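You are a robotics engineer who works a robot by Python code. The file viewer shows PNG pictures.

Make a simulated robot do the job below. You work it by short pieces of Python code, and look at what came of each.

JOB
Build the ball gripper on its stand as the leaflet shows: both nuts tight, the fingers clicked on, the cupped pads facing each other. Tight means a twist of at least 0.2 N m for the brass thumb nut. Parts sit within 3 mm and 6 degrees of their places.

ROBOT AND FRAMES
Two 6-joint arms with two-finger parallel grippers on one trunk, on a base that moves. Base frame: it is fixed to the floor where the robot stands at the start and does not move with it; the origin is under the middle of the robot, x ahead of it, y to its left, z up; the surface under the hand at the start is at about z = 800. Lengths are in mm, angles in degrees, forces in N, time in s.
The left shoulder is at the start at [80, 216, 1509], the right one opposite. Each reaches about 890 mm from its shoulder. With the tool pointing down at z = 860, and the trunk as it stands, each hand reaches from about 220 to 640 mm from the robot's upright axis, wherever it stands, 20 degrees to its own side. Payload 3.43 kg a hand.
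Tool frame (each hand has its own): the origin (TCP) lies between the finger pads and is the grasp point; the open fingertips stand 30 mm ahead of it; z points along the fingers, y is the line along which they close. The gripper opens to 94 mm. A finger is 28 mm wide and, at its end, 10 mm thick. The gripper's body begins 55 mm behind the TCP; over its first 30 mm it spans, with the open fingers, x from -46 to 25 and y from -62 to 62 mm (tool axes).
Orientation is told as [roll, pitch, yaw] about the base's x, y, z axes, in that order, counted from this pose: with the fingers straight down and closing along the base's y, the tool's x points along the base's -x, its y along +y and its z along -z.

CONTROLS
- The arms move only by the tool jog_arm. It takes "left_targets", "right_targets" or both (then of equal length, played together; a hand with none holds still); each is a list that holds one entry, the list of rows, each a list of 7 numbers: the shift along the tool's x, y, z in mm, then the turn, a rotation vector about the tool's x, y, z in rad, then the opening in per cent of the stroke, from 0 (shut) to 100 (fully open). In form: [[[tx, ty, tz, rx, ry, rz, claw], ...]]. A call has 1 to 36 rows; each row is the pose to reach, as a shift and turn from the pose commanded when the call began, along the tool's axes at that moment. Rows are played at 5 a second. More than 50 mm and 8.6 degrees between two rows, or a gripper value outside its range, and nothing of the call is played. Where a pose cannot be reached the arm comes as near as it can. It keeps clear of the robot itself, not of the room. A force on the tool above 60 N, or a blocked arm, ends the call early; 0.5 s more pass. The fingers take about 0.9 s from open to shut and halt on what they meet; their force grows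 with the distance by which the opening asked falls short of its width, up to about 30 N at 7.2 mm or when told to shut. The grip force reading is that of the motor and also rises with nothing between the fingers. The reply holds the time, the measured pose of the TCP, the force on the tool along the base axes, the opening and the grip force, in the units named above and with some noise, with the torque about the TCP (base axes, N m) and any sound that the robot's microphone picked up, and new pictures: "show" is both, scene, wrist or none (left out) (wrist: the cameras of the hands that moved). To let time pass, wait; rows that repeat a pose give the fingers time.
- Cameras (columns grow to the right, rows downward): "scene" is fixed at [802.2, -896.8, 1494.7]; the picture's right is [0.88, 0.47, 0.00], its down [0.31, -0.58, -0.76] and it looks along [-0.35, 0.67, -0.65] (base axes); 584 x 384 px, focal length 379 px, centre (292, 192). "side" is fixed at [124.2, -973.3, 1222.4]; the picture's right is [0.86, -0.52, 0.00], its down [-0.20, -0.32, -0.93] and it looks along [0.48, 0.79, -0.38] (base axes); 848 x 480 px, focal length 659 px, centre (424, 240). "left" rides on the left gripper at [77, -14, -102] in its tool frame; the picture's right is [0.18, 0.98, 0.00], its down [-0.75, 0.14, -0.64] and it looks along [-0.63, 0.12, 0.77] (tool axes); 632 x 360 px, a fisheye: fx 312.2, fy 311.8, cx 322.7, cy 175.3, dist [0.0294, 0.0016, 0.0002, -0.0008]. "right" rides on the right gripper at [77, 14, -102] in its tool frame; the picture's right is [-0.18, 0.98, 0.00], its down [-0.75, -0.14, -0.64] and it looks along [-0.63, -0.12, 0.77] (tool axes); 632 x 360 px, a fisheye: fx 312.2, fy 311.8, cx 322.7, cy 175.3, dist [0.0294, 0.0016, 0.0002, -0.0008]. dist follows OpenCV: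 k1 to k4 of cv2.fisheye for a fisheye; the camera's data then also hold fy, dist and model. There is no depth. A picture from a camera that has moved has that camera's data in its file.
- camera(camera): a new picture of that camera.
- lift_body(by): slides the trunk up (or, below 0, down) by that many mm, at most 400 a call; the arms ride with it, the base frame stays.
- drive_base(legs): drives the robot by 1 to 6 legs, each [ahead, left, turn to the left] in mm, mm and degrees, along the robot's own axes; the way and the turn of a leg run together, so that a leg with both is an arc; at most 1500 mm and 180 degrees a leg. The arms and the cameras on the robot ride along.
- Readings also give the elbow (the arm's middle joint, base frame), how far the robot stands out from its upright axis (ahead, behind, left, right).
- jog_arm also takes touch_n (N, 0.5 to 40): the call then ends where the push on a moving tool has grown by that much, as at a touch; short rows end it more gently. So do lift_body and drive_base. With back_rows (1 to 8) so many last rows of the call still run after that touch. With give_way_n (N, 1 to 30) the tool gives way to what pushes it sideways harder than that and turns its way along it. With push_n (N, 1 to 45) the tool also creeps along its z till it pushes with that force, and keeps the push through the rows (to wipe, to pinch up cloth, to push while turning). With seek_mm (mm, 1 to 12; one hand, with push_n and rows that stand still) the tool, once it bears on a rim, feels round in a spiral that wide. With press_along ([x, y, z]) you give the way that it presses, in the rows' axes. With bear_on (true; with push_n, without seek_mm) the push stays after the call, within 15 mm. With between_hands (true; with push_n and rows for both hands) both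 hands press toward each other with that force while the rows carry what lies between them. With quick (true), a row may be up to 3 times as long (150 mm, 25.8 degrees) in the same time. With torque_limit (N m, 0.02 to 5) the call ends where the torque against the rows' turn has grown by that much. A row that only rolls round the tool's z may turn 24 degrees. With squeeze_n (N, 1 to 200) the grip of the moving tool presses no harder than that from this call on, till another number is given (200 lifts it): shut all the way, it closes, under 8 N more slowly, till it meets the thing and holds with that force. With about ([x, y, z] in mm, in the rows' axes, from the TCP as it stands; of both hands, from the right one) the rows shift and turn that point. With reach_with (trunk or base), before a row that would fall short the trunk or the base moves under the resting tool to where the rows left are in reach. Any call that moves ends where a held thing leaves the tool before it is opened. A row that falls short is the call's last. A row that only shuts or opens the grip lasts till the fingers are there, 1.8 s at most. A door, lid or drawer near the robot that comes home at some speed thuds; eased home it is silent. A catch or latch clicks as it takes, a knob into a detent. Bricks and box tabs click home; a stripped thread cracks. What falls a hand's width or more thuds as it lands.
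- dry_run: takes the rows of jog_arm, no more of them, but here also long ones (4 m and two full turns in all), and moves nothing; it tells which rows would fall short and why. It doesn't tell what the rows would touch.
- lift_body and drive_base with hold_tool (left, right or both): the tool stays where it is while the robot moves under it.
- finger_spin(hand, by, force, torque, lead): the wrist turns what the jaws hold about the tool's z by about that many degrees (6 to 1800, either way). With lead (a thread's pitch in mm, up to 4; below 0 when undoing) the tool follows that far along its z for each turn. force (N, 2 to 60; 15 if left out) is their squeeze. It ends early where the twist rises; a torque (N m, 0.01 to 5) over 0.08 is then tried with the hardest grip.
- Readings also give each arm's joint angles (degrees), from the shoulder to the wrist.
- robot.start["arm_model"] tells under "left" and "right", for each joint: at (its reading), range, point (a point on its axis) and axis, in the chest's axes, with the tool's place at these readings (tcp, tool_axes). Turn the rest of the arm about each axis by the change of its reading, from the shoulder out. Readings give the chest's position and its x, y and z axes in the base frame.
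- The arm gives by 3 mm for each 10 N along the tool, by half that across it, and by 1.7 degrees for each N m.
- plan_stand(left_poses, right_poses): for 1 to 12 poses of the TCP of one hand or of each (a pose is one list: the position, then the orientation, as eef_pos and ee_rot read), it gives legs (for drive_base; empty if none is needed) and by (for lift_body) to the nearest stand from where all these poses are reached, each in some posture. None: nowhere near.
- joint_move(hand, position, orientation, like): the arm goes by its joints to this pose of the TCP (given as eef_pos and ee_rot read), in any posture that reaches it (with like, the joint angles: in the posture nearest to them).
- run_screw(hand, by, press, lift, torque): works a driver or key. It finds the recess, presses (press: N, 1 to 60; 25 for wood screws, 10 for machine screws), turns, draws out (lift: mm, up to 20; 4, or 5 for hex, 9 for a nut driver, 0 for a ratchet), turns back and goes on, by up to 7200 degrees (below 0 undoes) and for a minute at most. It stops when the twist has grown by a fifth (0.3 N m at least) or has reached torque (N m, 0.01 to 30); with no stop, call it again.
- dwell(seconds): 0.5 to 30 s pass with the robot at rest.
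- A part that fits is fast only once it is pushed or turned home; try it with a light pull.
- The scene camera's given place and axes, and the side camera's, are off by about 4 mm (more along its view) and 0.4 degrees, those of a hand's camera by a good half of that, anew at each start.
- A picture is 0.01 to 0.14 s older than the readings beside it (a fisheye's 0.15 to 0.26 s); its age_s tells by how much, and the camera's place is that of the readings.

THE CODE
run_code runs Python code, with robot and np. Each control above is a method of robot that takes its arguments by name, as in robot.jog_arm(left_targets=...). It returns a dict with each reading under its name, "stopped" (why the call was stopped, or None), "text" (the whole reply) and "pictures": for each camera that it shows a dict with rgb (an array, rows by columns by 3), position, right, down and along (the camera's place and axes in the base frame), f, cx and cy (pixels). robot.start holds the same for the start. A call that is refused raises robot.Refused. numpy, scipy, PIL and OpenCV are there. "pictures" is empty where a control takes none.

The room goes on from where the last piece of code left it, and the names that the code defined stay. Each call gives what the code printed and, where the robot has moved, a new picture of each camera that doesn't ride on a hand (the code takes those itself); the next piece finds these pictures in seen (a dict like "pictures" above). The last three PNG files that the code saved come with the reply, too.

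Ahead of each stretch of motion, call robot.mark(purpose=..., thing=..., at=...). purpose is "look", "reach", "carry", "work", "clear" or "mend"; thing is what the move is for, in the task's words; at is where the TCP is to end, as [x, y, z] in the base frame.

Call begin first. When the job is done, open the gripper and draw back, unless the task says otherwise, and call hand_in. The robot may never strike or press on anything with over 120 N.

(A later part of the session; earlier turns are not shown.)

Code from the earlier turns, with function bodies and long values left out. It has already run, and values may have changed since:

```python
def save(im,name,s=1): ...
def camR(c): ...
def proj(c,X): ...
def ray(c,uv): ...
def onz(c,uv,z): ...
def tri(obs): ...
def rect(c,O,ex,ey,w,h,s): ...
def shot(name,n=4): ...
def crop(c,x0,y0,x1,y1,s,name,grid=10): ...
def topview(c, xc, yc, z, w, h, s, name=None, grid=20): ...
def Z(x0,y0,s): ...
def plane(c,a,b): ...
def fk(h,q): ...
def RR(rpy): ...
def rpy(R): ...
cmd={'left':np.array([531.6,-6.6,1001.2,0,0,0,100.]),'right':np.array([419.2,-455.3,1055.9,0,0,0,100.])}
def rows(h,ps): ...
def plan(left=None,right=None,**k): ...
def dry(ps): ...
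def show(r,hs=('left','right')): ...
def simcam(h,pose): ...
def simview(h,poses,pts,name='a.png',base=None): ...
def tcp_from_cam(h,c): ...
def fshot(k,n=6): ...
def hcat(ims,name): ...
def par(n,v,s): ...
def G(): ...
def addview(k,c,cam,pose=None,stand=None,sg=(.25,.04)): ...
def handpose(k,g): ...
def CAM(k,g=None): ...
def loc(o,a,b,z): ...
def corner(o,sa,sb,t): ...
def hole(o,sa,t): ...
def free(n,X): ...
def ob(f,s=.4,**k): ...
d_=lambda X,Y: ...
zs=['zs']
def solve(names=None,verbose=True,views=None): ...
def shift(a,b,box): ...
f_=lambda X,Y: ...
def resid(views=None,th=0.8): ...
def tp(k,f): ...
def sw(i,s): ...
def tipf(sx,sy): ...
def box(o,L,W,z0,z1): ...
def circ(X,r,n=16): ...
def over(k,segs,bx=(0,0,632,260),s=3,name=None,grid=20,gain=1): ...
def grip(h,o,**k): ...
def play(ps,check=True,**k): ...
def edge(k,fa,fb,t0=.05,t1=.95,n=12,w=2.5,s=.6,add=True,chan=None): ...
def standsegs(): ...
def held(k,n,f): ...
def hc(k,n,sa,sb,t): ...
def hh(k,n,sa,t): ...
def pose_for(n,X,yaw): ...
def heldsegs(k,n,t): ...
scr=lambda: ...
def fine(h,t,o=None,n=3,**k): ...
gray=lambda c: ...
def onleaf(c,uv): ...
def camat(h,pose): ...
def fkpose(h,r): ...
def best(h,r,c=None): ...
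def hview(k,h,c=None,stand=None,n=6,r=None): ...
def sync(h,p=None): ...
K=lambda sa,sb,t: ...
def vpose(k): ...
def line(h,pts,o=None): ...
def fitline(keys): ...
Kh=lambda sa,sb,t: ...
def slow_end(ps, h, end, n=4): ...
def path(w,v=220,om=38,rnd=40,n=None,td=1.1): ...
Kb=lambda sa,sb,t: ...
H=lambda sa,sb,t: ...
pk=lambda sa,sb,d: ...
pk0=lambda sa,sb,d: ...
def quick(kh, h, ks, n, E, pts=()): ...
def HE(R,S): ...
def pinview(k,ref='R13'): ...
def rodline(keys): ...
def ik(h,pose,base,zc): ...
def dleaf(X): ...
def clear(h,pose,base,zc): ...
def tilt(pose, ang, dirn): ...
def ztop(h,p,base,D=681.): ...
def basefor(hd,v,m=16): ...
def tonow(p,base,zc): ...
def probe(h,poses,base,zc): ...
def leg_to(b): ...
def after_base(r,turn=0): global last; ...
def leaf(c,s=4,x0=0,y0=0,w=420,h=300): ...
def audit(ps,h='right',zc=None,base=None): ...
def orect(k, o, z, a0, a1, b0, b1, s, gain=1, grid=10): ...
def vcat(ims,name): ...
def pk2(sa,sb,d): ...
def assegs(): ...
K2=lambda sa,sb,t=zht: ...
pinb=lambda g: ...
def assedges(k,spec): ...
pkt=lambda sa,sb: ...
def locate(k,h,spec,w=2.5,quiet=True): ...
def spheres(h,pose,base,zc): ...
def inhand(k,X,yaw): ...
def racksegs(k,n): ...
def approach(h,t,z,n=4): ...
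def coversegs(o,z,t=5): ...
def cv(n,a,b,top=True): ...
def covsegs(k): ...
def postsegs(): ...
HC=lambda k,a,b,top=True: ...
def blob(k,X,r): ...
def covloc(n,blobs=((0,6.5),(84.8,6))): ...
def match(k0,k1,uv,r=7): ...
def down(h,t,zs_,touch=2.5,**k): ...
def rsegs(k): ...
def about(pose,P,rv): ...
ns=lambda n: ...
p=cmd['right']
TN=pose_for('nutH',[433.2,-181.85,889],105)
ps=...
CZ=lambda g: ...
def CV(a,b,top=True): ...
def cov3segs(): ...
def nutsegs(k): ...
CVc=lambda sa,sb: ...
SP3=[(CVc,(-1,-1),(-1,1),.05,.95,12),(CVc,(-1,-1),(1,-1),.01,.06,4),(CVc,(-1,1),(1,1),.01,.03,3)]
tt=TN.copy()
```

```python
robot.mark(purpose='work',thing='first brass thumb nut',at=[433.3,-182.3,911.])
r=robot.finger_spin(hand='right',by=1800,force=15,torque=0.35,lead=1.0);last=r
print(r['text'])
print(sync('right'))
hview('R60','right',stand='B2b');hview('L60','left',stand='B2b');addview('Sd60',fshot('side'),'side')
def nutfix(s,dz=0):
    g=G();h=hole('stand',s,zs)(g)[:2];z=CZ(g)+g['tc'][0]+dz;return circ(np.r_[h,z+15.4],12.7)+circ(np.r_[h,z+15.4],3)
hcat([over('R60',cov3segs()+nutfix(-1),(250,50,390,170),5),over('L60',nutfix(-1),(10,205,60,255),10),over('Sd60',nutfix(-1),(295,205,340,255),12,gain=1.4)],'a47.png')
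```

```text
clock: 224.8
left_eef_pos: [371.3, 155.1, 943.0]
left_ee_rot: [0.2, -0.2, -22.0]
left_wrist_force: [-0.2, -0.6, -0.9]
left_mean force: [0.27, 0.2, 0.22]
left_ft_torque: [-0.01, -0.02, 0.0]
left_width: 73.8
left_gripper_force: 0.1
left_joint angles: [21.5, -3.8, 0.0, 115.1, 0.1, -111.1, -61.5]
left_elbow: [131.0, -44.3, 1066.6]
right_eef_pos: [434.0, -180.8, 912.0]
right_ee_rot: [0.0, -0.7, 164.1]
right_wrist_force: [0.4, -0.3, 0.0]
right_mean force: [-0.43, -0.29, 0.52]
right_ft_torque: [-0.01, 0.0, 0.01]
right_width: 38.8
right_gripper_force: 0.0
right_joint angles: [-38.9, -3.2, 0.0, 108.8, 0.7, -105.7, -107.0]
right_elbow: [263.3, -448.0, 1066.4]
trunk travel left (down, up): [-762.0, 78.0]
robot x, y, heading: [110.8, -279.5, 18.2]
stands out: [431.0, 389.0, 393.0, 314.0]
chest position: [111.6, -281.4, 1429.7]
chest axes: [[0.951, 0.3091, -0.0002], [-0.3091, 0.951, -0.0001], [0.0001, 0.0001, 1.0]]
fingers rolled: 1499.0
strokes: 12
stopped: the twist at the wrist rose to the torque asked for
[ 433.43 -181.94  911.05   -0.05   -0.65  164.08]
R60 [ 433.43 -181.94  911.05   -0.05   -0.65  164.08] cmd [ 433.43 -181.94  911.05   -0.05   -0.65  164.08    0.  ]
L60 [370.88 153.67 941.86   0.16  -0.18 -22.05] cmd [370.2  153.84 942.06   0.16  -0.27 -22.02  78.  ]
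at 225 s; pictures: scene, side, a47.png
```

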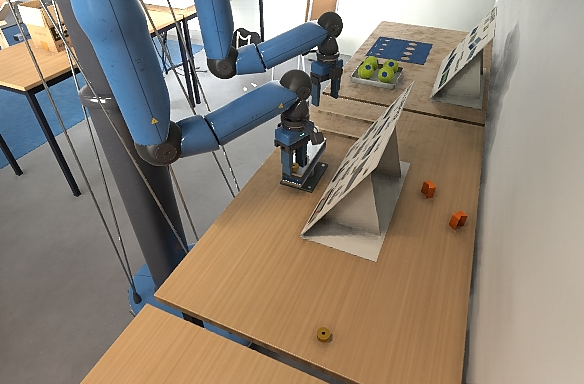

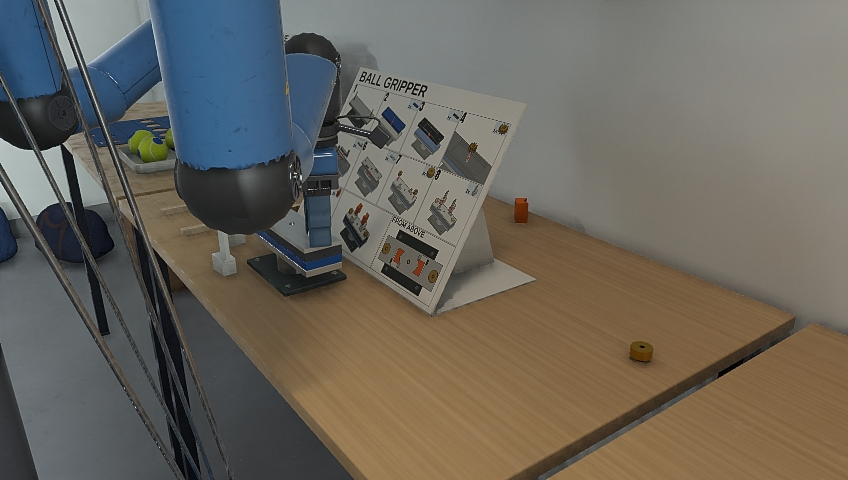

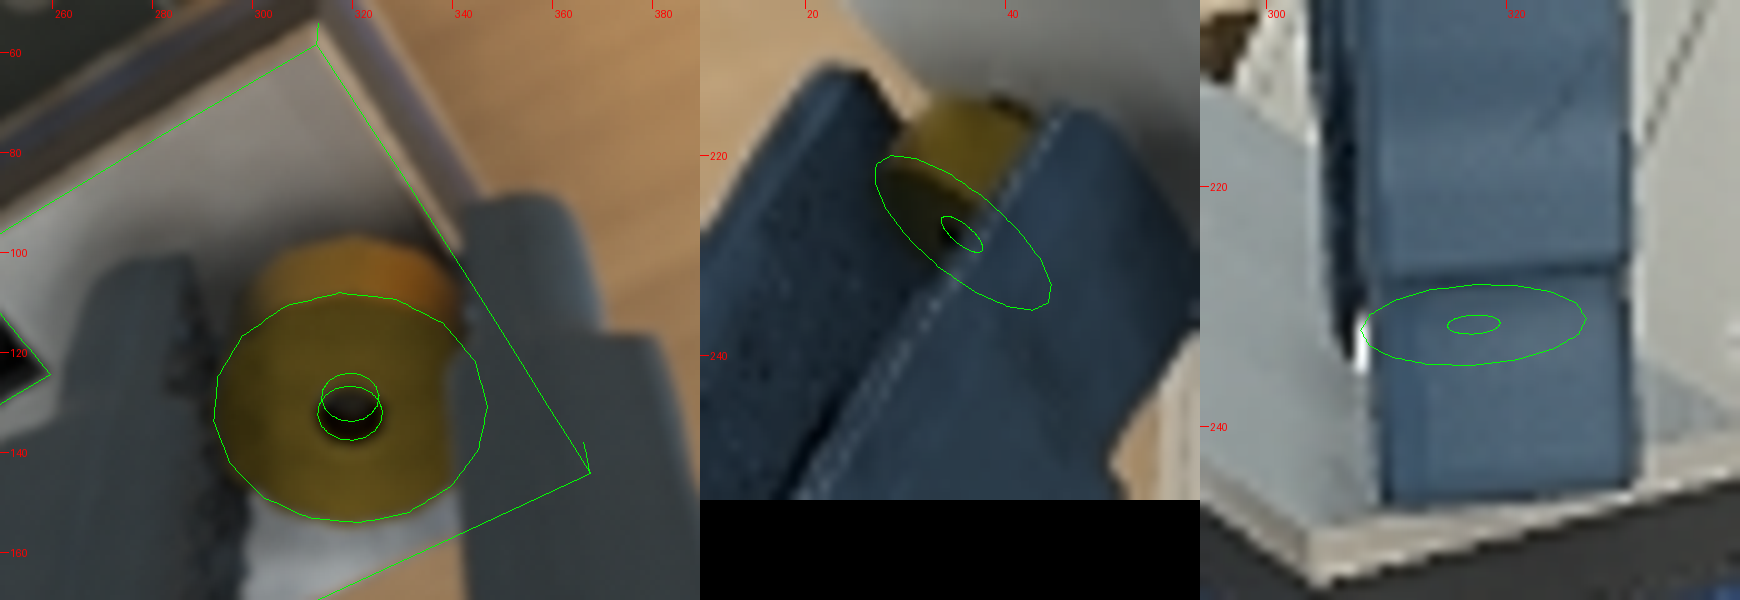

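```python
cmd['right'][6]=41;sync('right',vpose('R60'));p=cmd['right'];n2=G()['nut2']+np.array([.8,-1.2,-.3])
ps=plan(right=[[p[0],p[1]-2,942,0,0,164,41],[455,-370,935,0,0,148,44],[570,-500,910,0,0,130,44],[n2[0],n2[1],885,0,0,118,44],[n2[0],n2[1],860,0,0,118,44]],rnd=[12,90,80,18])
print(ps['right'].round(0));audit(ps)
robot.mark(purpose='reach',thing='second brass thumb nut',at=[float(n2[0]),float(n2[1]),834.])
play(ps)
hview('R61','right',stand='B2b');addview('Sd61',fshot('side'),'side');hview('L61','left',stand='B2b');addview('Sc61',fshot('scene'),'scene')
fr=[n2[0],n2[1],118]
hcat([orect('R61',fr,816.3,-25,25,-25,25,16,1.4,5),over('Sd61',nutfix(-1),(280,205,350,275),12,gain=1.4)],'a48.png')
```

```text
[[ 434. -182.  914.   -0.   -1.  164.   41.]
 [ 434. -184.  935.   -0.   -0.  164.   41.]
 [ 438. -221.  941.    0.    0.  161.   42.]
 [ 443. -263.  939.    0.    0.  157.   42.]
 [ 449. -305.  937.    0.    0.  154.   43.]
 [ 460. -346.  934.    0.    0.  150.   43.]
 [ 477. -385.  930.    0.    0.  145.   44.]
 [ 500. -420.  925.    0.    0.  141.   44.]
 [ 528. -452.  919.    0.    0.  137.   44.]
 [ 559. -480.  912.    0.    0.  132.   44.]
 [ 594. -504.  905.    0.    0.  128.   44.]
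 [ 632. -521.  897.    0.    0.  124.   44.]
 [ 666. -532.  889.    0.    0.  120.   44.]
 [ 685. -538.  876.    0.    0.  118.   44.]
 [ 686. -539.  864.    0.    0.  118.   44.]
 [ 686. -539.  860.    0.    0.  118.   44.]
 [ 686. -539.  860.    0.    0.  118.   44.]]
17 [(89, 521, 109, -106), (100, 520, 112, -110), (105, 518, 117, -111), (104, 516, 122, -110), (100, 515, 125, -109), (90, 519, 126, -108), (81, 528, 125, -107), (84, 544, 123, -107), (99, 563, 118, -106), (118, 586, 113, -105), (136, 612, 106, -104), (153, 643, 97, -102), (167, 675, 89, -99), (177, 693, 82, -95), (177, 694, 80, -93), (176, 694, 79, -92), (176, 694, 79, -92)]
every row is in reach
t 228.6 stopped: None {"right joints allow a turn about the tool's z of": [300.0, -40.0]}
  right [687.4, -538.4, 858.0] [0.1, -0.2, 118.0] F [-0.7, -0.4, 0.0] T [0.01, -0.01, -0.01] w 41.4 g 0.0
R61 [ 686.7  -538.27  858.42    0.01   -0.06  117.99] cmd [ 686.18 -538.77  860.      0.      0.    118.     44.  ]
L61 [371.01 153.61 941.95   0.16  -0.17 -22.05] cmd [370.2  153.84 942.06   0.16  -0.27 -22.02  78.  ]
at 229 s; pictures: scene, side, a48.png
```

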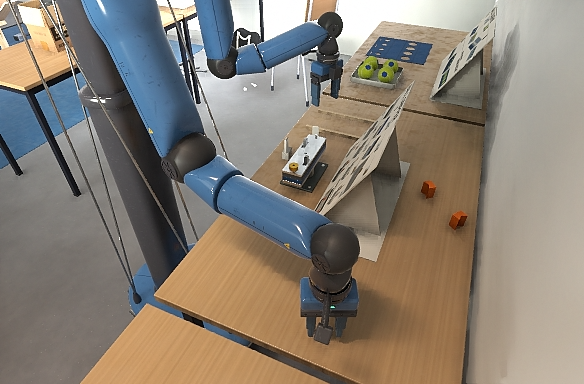

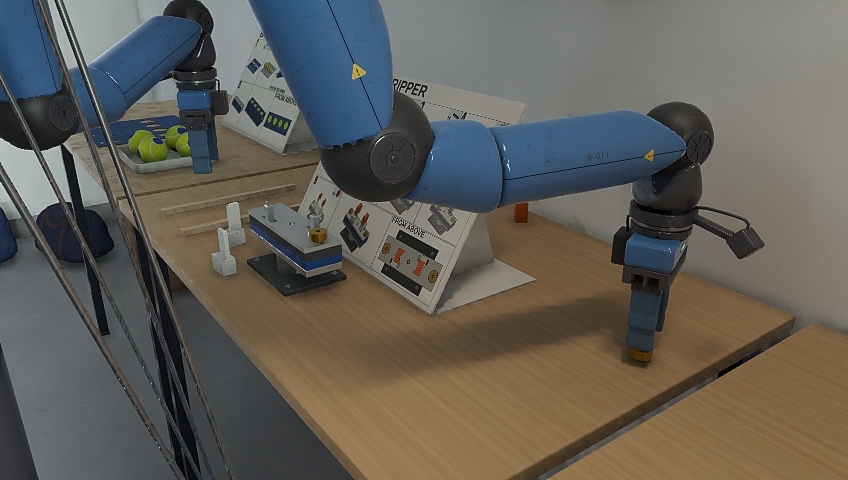

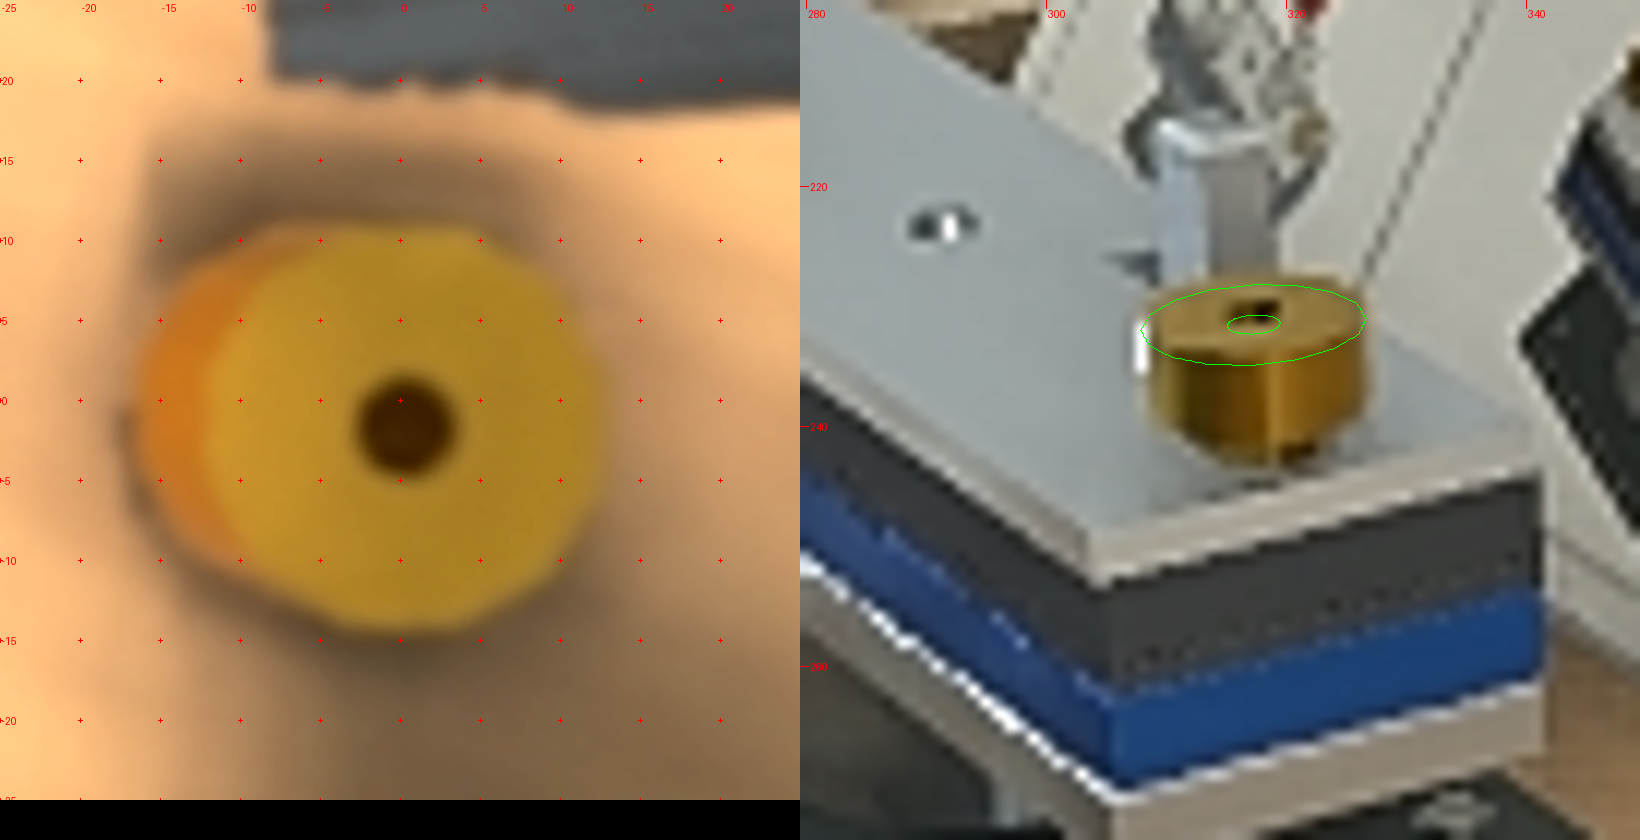

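```python
sync('right',vpose('R61'));p=cmd['right'][:6].copy();X2=loc(fr,.4,-1.7,816.3)
t=np.r_[X2[:2],834,0,0,115.5]
play(line('right',[p+(t-p)*f for f in (.2,.55,.85,.97,1)],38))
hview('R62','right',stand='B2b');sync('right',vpose('R62'))
X=onz(CAM('R62'),blob('R62',X2,11),816.3);print(X,cmd['right'])
assert np.linalg.norm(X-X2)<2
p=cmd['right'].copy();p[:2]=X[:2];p[3:5]=0;q=p.copy();q[6]=0
play({'right':np.array([p,q])},check=False)
hview('R63','right',stand='B2b')
u=blob('R63',X,11);X=onz(CAM('R63'),u,816.3);print(u,X,vpose('R63'),inhand('R63',X,115))
fr2=[*vpose('R63')[[0,1,5]]]
orect('R63',fr2,816.3,-25,25,-25,25,12,1.4,5).save('a49.png')
```

```text
t 229.7 stopped: None {"right joints allow a turn about the tool's z of": [290.0, -40.0]}
  right [686.8, -538.4, 836.2] [0.1, -0.3, 115.6] F [0.0, -0.8, -0.1] T [-0.03, 0.0, -0.03] w 35.4 g 0.1
R62 [ 685.59 -538.67  836.16    0.12   -0.21  115.61] cmd [ 687.5  -537.62  834.      0.      0.    115.5    38.  ]
[ 687.68 -539.36  816.3 ] [ 686.93 -538.09  835.63    0.12   -0.21  115.78   38.  ]
t 230.6 stopped: None {"right joints allow a turn about the tool's z of": [290.0, -40.0]}
  right [687.5, -541.0, 835.4] [0.1, 0.4, 115.7] F [-0.3, 0.5, -0.3] T [-0.03, -0.01, 0.0] w 24.5 g 30.0
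R63 [ 686.59 -540.48  835.9     0.04    0.37  115.63] cmd [ 687.68 -539.36  835.63    0.      0.    115.78    0.  ]
[321.02 135.19] [ 686.81 -538.06  816.3 ] [ 687.93 -539.9   835.37    0.04    0.37  115.79] [  2.27   0.19 -19.05  -0.03  -0.37  -0.79]
at 231 s; pictures: scene, side, a49.png
```

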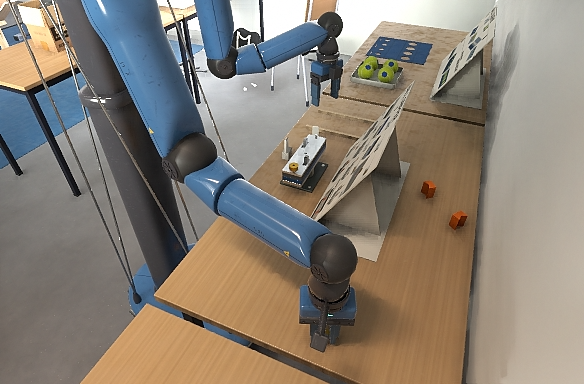

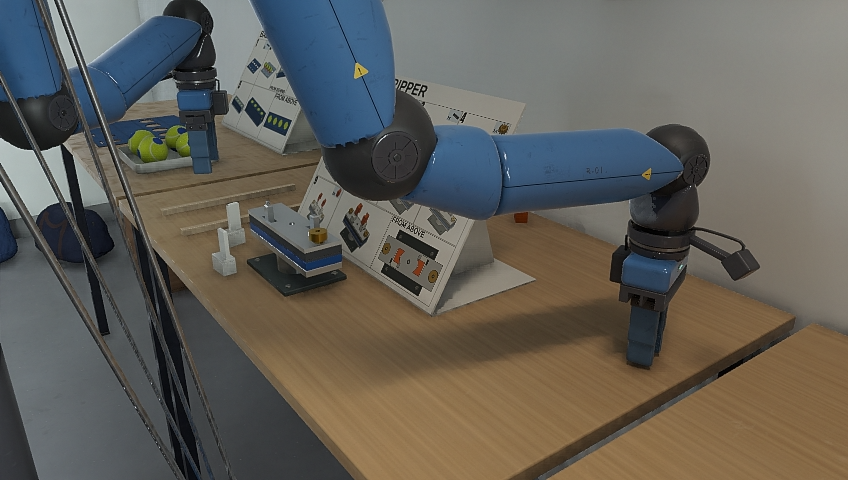

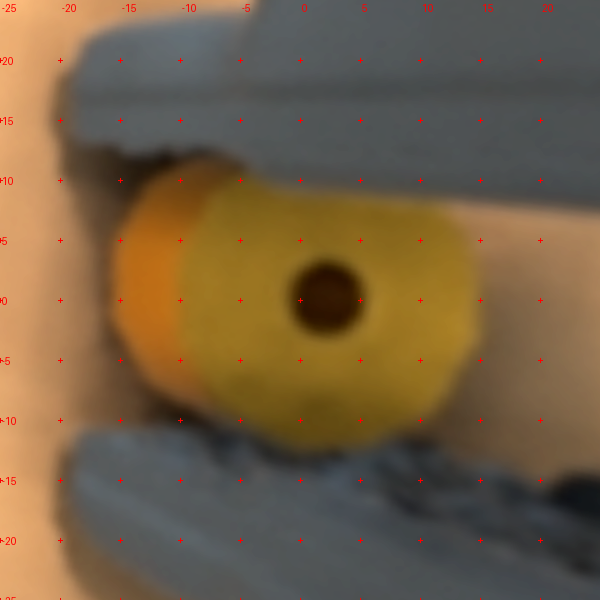

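```python
par('nutH',[2.2,.15,-34.5,0,0,0],[.3,.2,.5,.2,.2,.2])
sync('right',vpose('R63'));p=cmd['right']
TN=pose_for('nutH',[419.7,-12.85,889],122);print(TN)
ps=plan(right=[[p[0]-2,p[1]+1,875,0,0,116,0],[490,-420,930,0,0,116,0],[432,-260,950,0,0,118,0],[TN[0],TN[1]-3,950,0,0,122,0],[TN[0],TN[1],932,0,0,122,0]],rnd=[22,90,70,10])
print(ps['right'].round(0));audit(ps)
robot.mark(purpose='carry',thing='second brass thumb nut',at=[float(x) for x in TN[:3]])
play(ps)
hview('R64','right',stand='B2b');hview('L64','left',stand='B2b');addview('Sd64',fshot('side'),'side')
over('R64',cov3segs()+postsegs()+nutsegs('R64'),(200,0,460,200),5,'a50.png')
over('L64',cov3segs()+nutsegs('R64'),(40,140,200,270),7,'a51.png')
```

```text
[420.99 -14.64 923.5    0.     0.   122.  ]
[[ 688. -540.  839.    0.    0.  116.    0.]
 [ 686. -539.  860.    0.    0.  116.    0.]
 [ 661. -524.  882.    0.    0.  116.    0.]
 [ 626. -503.  892.    0.    0.  116.    0.]
 [ 591. -481.  902.    0.    0.  116.    0.]
 [ 556. -460.  911.    0.    0.  116.    0.]
 [ 524. -434.  921.    0.    0.  116.    0.]
 [ 496. -404.  929.    0.    0.  116.    0.]
 [ 473. -369.  936.    0.    0.  117.    0.]
 [ 457. -330.  941.    0.    0.  117.    0.]
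 [ 444. -290.  946.    0.    0.  118.    0.]
 [ 435. -249.  949.    0.    0.  118.    0.]
 [ 430. -207.  950.    0.    0.  119.    0.]
 [ 428. -165.  950.    0.    0.  120.    0.]
 [ 426. -122.  950.    0.    0.  120.    0.]
 [ 424.  -80.  950.    0.    0.  121.    0.]
 [ 422.  -43.  950.    0.    0.  122.    0.]
 [ 421.  -19.  947.    0.    0.  122.    0.]
 [ 421.  -15.  935.    0.    0.  122.    0.]
 [ 421.  -15.  932.    0.    0.  122.    0.]
 [ 421.  -15.  932.    0.    0.  122.    0.]]
21 [(174, 695, 74, -88), (176, 694, 79, -92), (158, 670, 89, -98), (134, 637, 98, -101), (117, 604, 106, -103), (102, 570, 113, -105), (96, 540, 119, -107), (96, 515, 123, -107), (95, 495, 126, -108), (103, 483, 126, -110), (114, 473, 125, -111), (120, 467, 122, -112), (123, 465, 118, -112), (122, 466, 112, -112), (121, 468, 106, -111), (119, 469, 98, -109), (118, 470, 91, -107), (116, 471, 85, -105), (110, 472, 83, -103), (109, 472, 82, -102), (108, 472, 82, -102)]
every row is in reach
t 235.1 stopped: None {"right joints allow a turn about the tool's z of": [220.0, -120.0]}
  right [424.8, -13.0, 934.6] [-0.1, -0.1, 121.7] F [0.1, 0.2, -0.2] T [0.0, 0.02, -0.04] w 24.5 g 29.7
R64 [423.64 -13.05 934.36  -0.08  -0.1  121.74] cmd [420.99 -14.64 932.     0.     0.   122.     0.  ]
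L64 [370.86 153.91 941.81   0.13  -0.18 -22.05] cmd [370.2  153.84 942.06   0.16  -0.27 -22.02  78.  ]
at 235 s; pictures: scene, side, a50.png, a51.png
```

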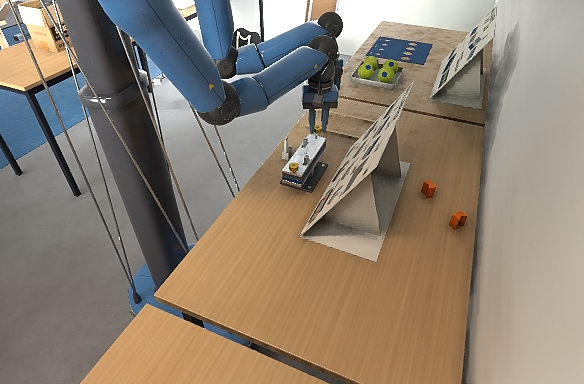

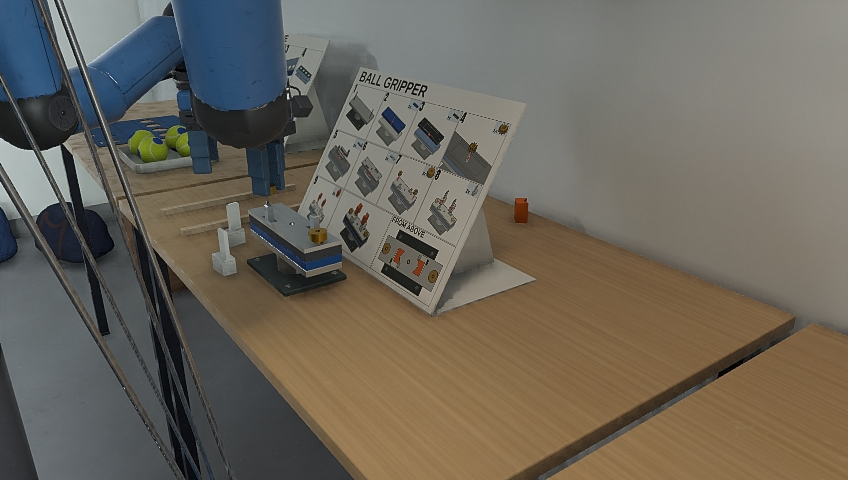

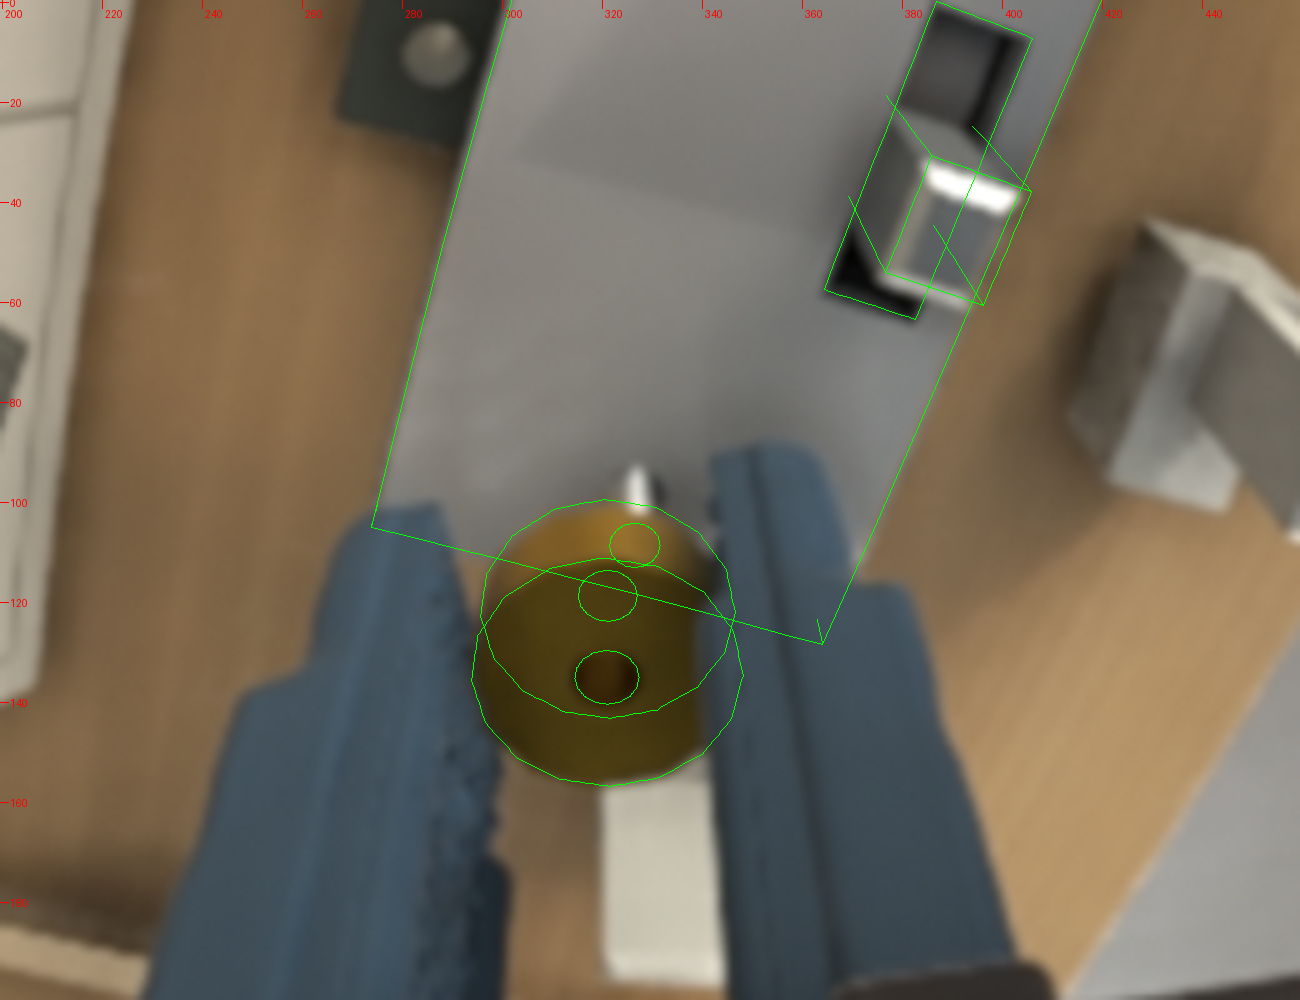

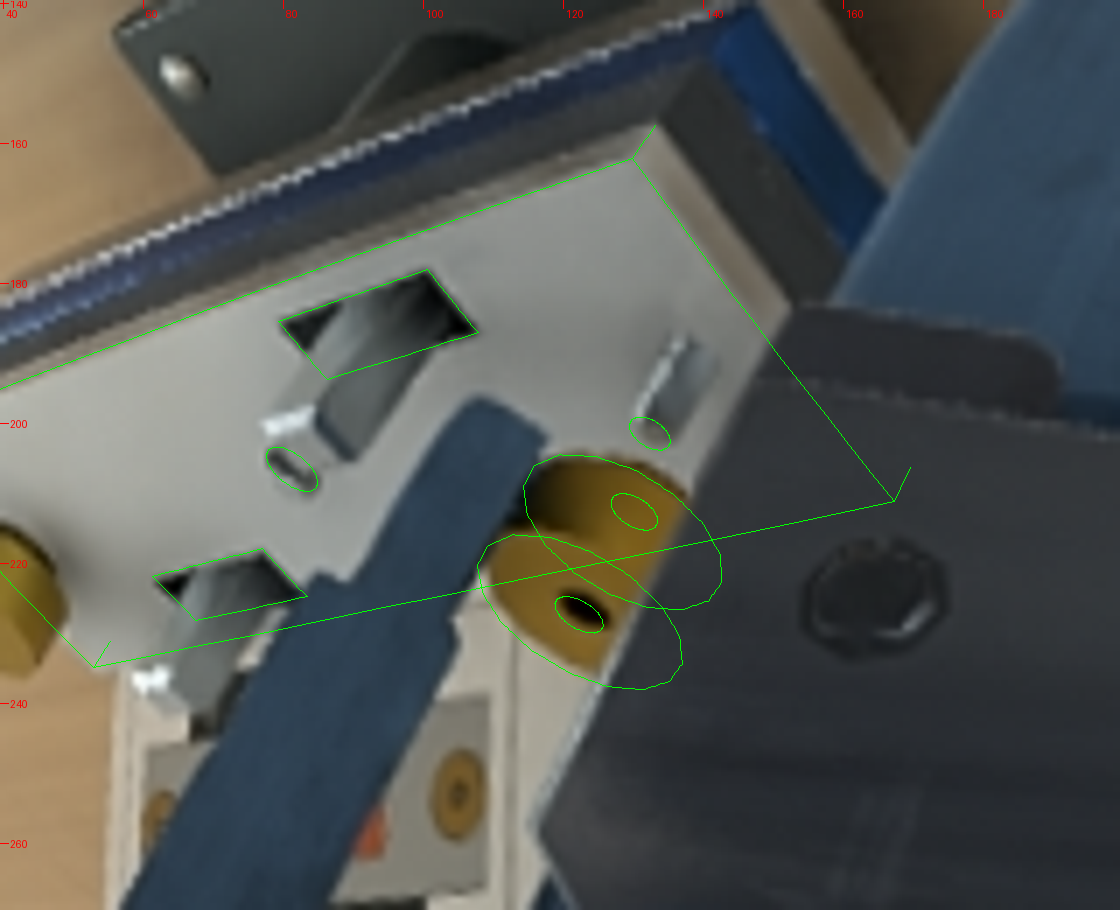

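```python
SP4=[(CVc,(-1,-1),(1,-1),.76,.98,10),(CVc,(-1,1),(1,1),.8,.9,5),(CV,(55.4,12.1),(55.4,22.7),.2,.8,4),(CV,(22.3,12.1),(22.3,22.7),.5,.9,3)]
locate('R65','right',SP4,w=2,quiet=False)
p=cmd['right'][:6].copy();e=TN.copy();e[2]=927
play(line('right',[p+(e-p)*f for f in (.5,.85,1,1,1)]))
locate('R66','right',SP4,w=2)
hview('L66','left',stand='B2b');addview('Sd66',fshot('side'),'side')
hcat([over('R66',cov3segs()+nutsegs('R66'),(260,20,420,170),4),over('L66',cov3segs()+nutsegs('R66'),(100,180,150,240),10),over('Sd66',cov3segs()+nutsegs('R66'),(245,175,290,225),12,gain=1.4)],'a52.png')
```

```text
R65 [423.64 -13.05 934.36  -0.08  -0.1  121.74] cmd [420.99 -14.64 932.     0.     0.   122.     0.  ]
R65 edge [ 0.7  0.5  0.2  0.1  0.   0.1 -0.1 -0.1 -0.3 -0.1] 10
R65 edge [ 0.1 -0.2 -0.3 -0.1 -0.4] 5
R65 edge [ 0.3  0.3  0.2 -0.1] 4
R65 edge [-0.2 -0.1 -0.3] 3
vR65 [ 0.03 -0.35 -0.31 -0.   -0.   -0.  ] +- [0.1  0.13 0.29 0.04 0.04 0.04]
{'R65': 0.26}
  located [423.51 -13.58 933.52  -0.08  -0.1  121.9 ]
t 236.2 stopped: None {'left_mean force': [-0.07, 0.35, -0.01], 'right_mean force': [-0.05, 0.5, -0.21], "right joints allow a turn about the tool's z of": [220.0, -120.0]}
  right [421.7, -12.6, 929.5] [-0.1, -0.1, 121.7] F [0.6, -0.5, 0.3] T [-0.01, 0.01, -0.01] w 24.5 g 30.3
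R66 [420.97 -13.17 929.25  -0.12  -0.08 121.76] cmd [420.99 -14.64 927.     0.     0.   122.     0.  ]
vR66 [ 0.4   0.01 -0.41  0.   -0.01 -0.  ] +- [0.1  0.17 0.29 0.04 0.04 0.04]
{'R66': 0.32}
  located [421.2  -13.35 928.3   -0.13  -0.08 121.92]
L66 [370.89 153.71 941.93   0.16  -0.18 -22.05] cmd [370.2  153.84 942.06   0.16  -0.27 -22.02  78.  ]
at 236 s; pictures: scene, side, a52.png
```

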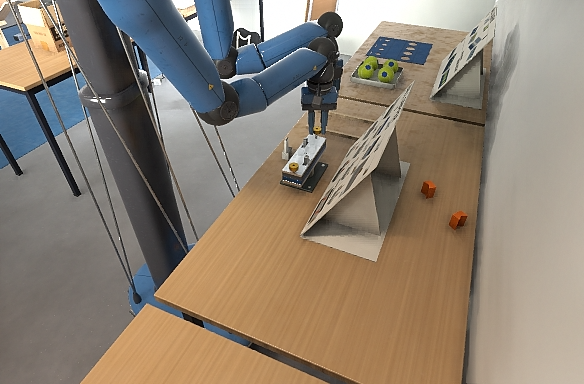

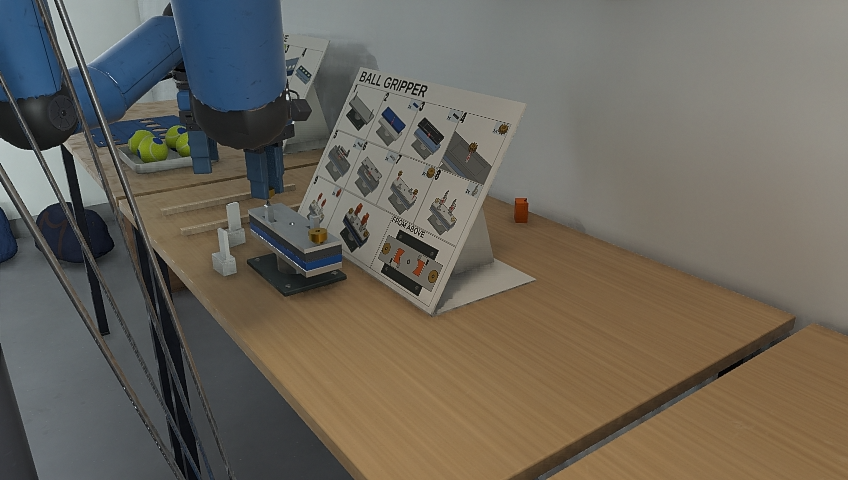

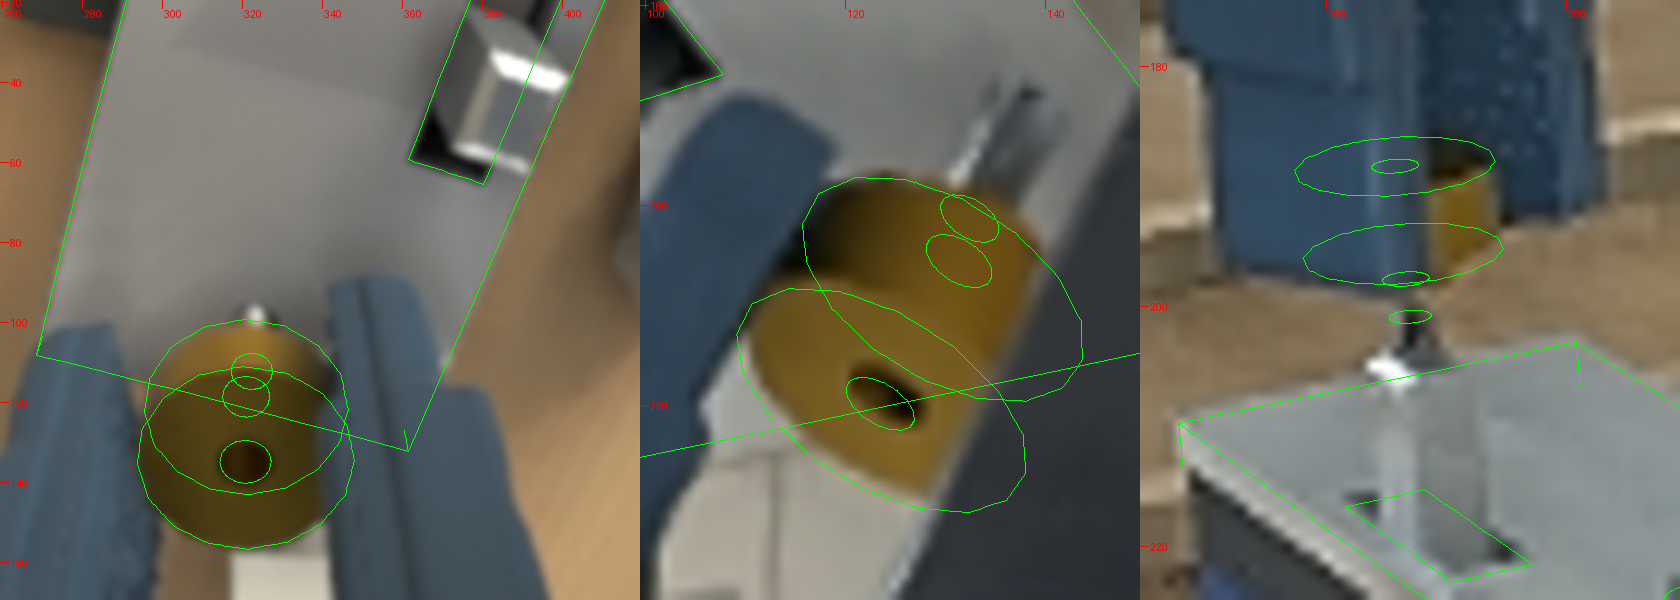

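```python
tt=TN.copy();tt[:2]+=[-.2,-.1]
down('right',tt,(927,925.5,924,922.5,921,919.5,918,916.5,915),touch=4)
locate('R67','right',SP4,w=2)
hview('L67','left',stand='B2b');addview('Sd67',fshot('side'),'side')
hcat([over('R67',cov3segs()+nutsegs('R67'),(260,20,420,170),4),over('L67',cov3segs()+nutsegs('R67'),(100,180,150,240),10),over('Sd67',cov3segs()+nutsegs('R67'),(245,175,290,225),12,gain=1.4)],'a53.png')
```

```text
t 238.6 stopped: stopped in row 9 (right hand): the force on the tool changed by as much as was asked; the commanded pose now lies on the row's line, as far along as the tool got {"right joints allow a turn about the tool's z of": [220.0, -120.0], 'stopped in row 9 (right hand)': "the force on the tool changed by as much as was asked; the commanded pose now lies on the row's line, as far along as the tool got"}
  right [421.7, -14.7, 916.4] [-0.2, -0.1, 121.7] F [2.3, 2.3, -3.0] T [-0.01, -0.06, -0.01] w 24.5 g 29.9
R67 [420.79 -14.94 916.3   -0.16  -0.04 121.75] cmd [421.7 -14.7 916.4  -0.2  -0.1 121.7   0. ]
vR67 [ 0.73 -0.11 -0.12 -0.   -0.01 -0.  ] +- [0.1  0.12 0.27 0.04 0.04 0.04]
{'R67': 0.21}
  located [421.37 -15.23 915.64  -0.17  -0.03 121.91]
L67 [371.16 154.32 941.21   0.12  -0.17 -22.05] cmd [370.2  153.84 942.06   0.16  -0.27 -22.02  78.  ]
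at 239 s; pictures: scene, side, a53.png
```

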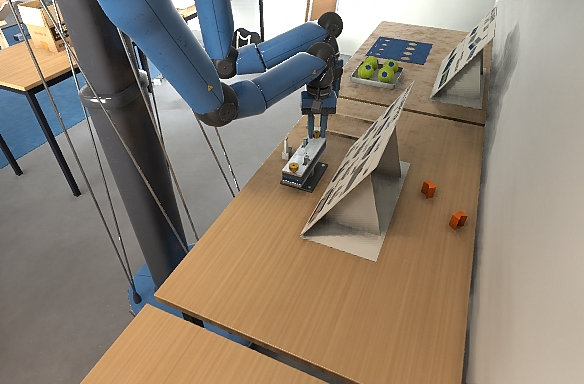

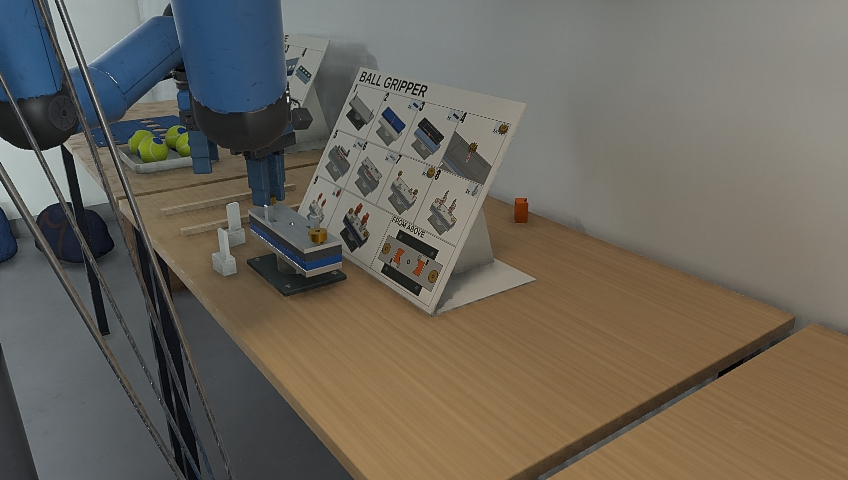

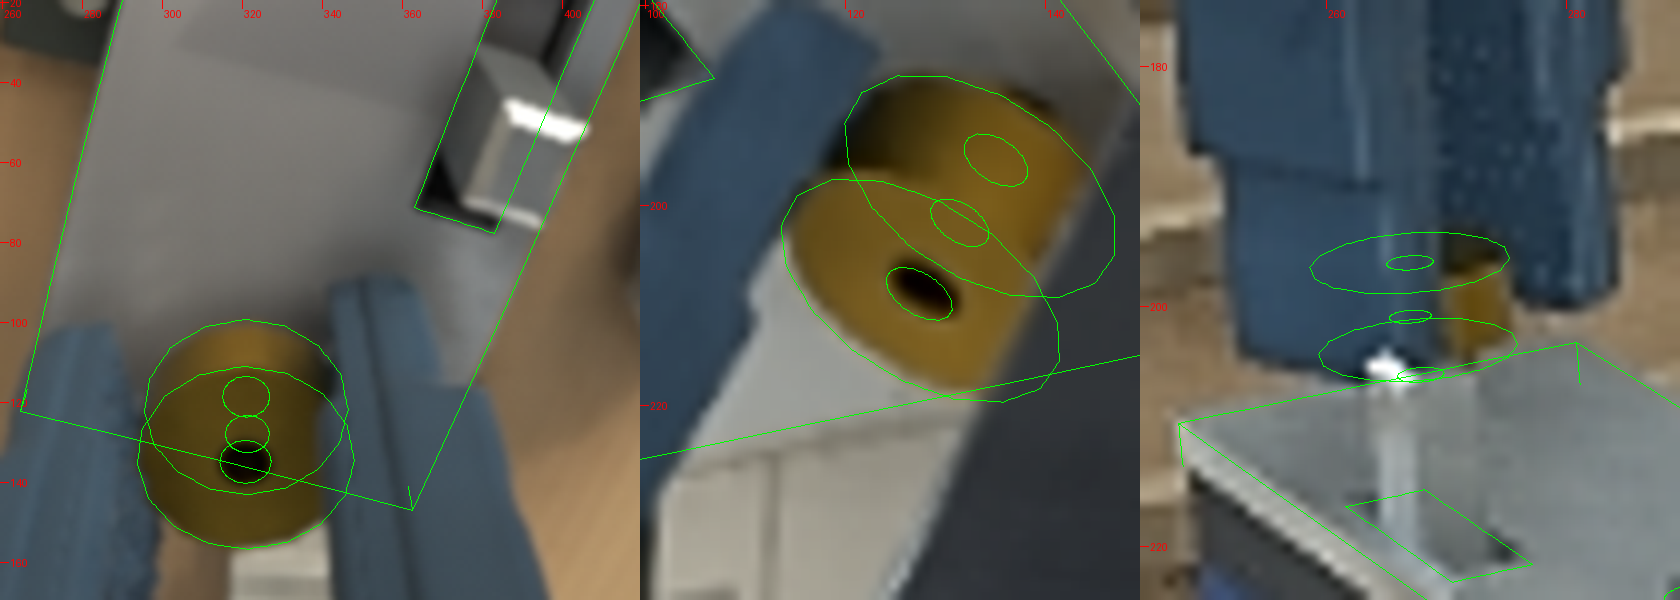

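```python
robot.mark(purpose='work',thing='second brass thumb nut',at=[419.9,-13.,911.])
p=cmd['right'].copy();p[6]=35;q=p.copy();q[:3]=[420.1,-12.8,915.3];q[3:5]=0
play({'right':np.array([p,q,q])},check=False)
locate('R68','right',SP4,w=2)
X=onz(CAM('R68'),blob('R68',np.array([419.8,-13,896.6]),11),896.6);print(X,inhand('R68',X,122))
over('R68',cov3segs(),(260,20,420,170),5,'a54.png')
```

```text
t 239.9 stopped: None {"right joints allow a turn about the tool's z of": [220.0, -120.0]}
  right [418.6, -11.8, 916.7] [0.4, -0.1, 121.9] F [0.3, -0.9, -0.5] T [0.0, 0.02, 0.01] w 33.3 g 0.1
R68 [418.91 -12.8  917.9    0.35  -0.06 121.79] cmd [420.1  -12.8  915.3    0.     0.   121.91  35.  ]
vR68 [-0.25 -0.32 -0.41 -0.    0.   -0.  ] +- [0.09 0.12 0.28 0.04 0.04 0.04]
{'R68': 0.31}
  located [418.5  -13.31 916.96   0.35  -0.06 121.95]
[420.01 -12.96 896.6 ] [ -0.52  -1.59 -20.35  -0.35   0.06   0.05]
at 240 s; pictures: scene, side, a54.png
```

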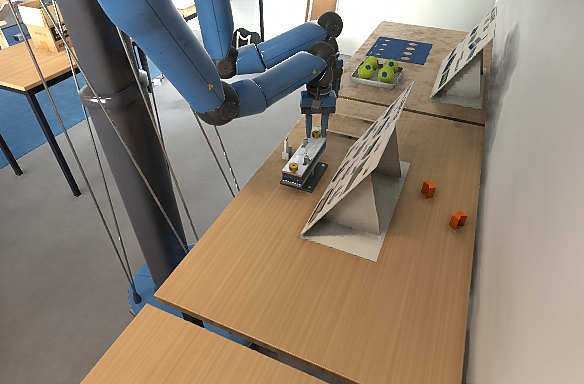

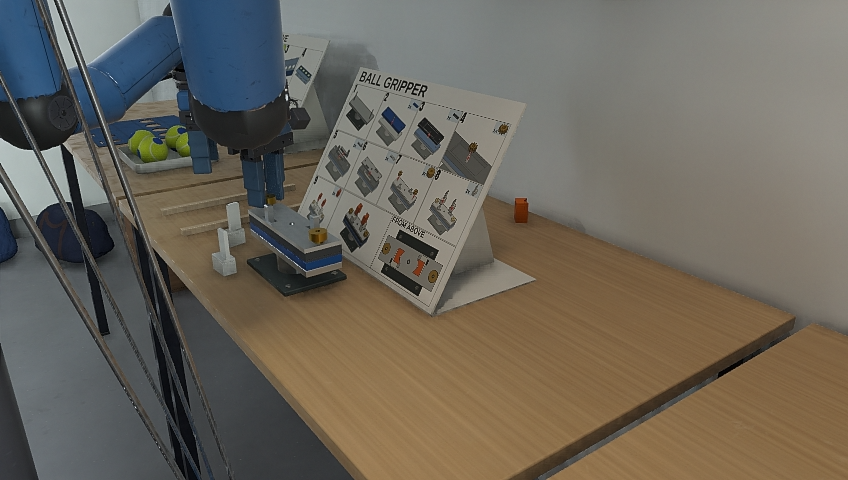

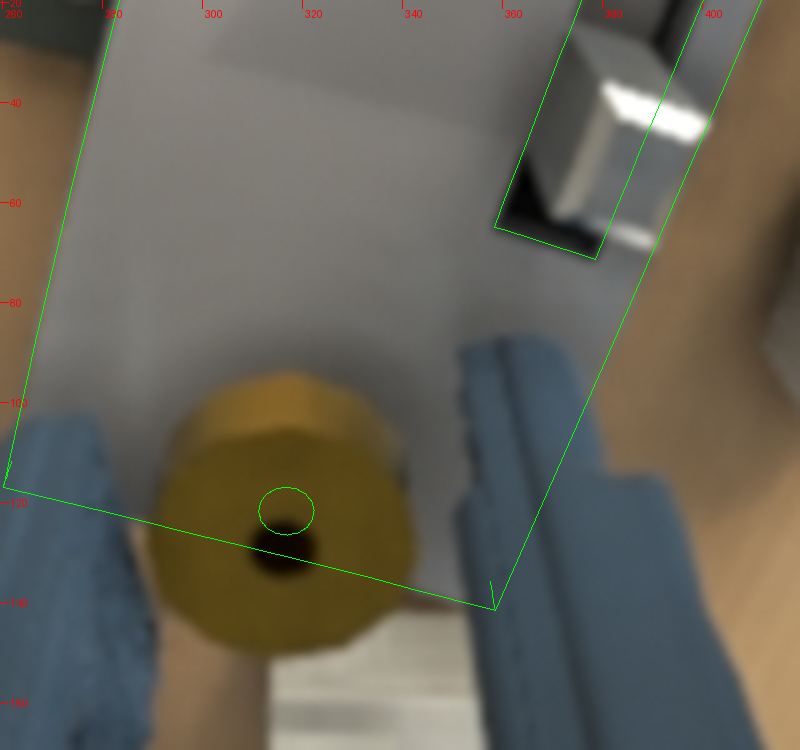

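```python
q=cmd['right'].copy();q[:3]=[419.8,-12.95,915.8];q[3:5]=[.15,0]
play({'right':np.array([q,q])},check=False)
pp=best('right',last);print(pp)
assert np.hypot(pp[0]-.3-419.9,pp[1]-.4+12.95)<1.3
r=robot.finger_spin(hand='right',by=1800,force=15,torque=0.35,lead=1.0);last=r
print('\n'.join(l for l in r['text'].splitlines() if not l.startswith('left')))
cmd['right'][6]=r['right_width']/.94
print(sync('right'))
hview('R69','right',stand='B2b');hview('L69','left',stand='B2b');addview('Sd69',fshot('side'),'side')
hcat([over('R69',cov3segs()+nutfix(1),(250,50,390,170),5),over('L69',nutfix(1),(110,170,160,230),10),over('Sd69',nutfix(1),(245,175,290,225),12,gain=1.4)],'a55.png')
```

```text
t 240.4 stopped: None {"right joints allow a turn about the tool's z of": [220.0, -120.0]}
  right [418.2, -12.4, 916.6] [0.0, 0.0, 121.8] F [-0.3, -0.2, -0.4] T [-0.01, 0.03, 0.02] w 33.3 g 0.2
[419.64 -12.75 916.37  -0.12   0.03 121.68]
clock: 307.4
right_eef_pos: [420.7, -11.0, 910.7]
right_ee_rot: [0.0, 0.2, 59.8]
right_wrist_force: [-0.3, 0.0, -0.9]
right_mean force: [-0.21, -0.14, 0.51]
right_ft_torque: [0.0, 0.03, -0.01]
right_width: 38.5
right_gripper_force: 0.2
right_joint angles: [-51.8, 20.3, 0.0, 78.8, 0.0, -99.3, 10.0]
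right_elbow: [311.3, -311.3, 1103.7]
trunk travel left (down, up): [-762.0, 78.0]
robot x, y, heading: [110.8, -279.5, 18.2]
stands out: [431.0, 389.0, 393.0, 314.0]
chest position: [113.0, -281.7, 1430.7]
chest axes: [[0.951, 0.3091, -0.0002], [-0.3091, 0.951, -0.0001], [0.0002, 0.0002, 1.0]]
fingers rolled: 1499.0
strokes: 11
stopped: the twist at the wrist rose to the torque asked for
[420.78 -12.09 912.15  -0.01   0.21  59.8 ]
R69 [420.78 -12.09 912.15  -0.01   0.21  59.8 ] cmd [420.78 -12.09 912.15  -0.01   0.21  59.8   40.96]
L69 [371.84 153.44 942.54   0.16  -0.18 -22.05] cmd [370.2  153.84 942.06   0.16  -0.27 -22.02  78.  ]
at 307 s; pictures: scene, side, a55.png
```

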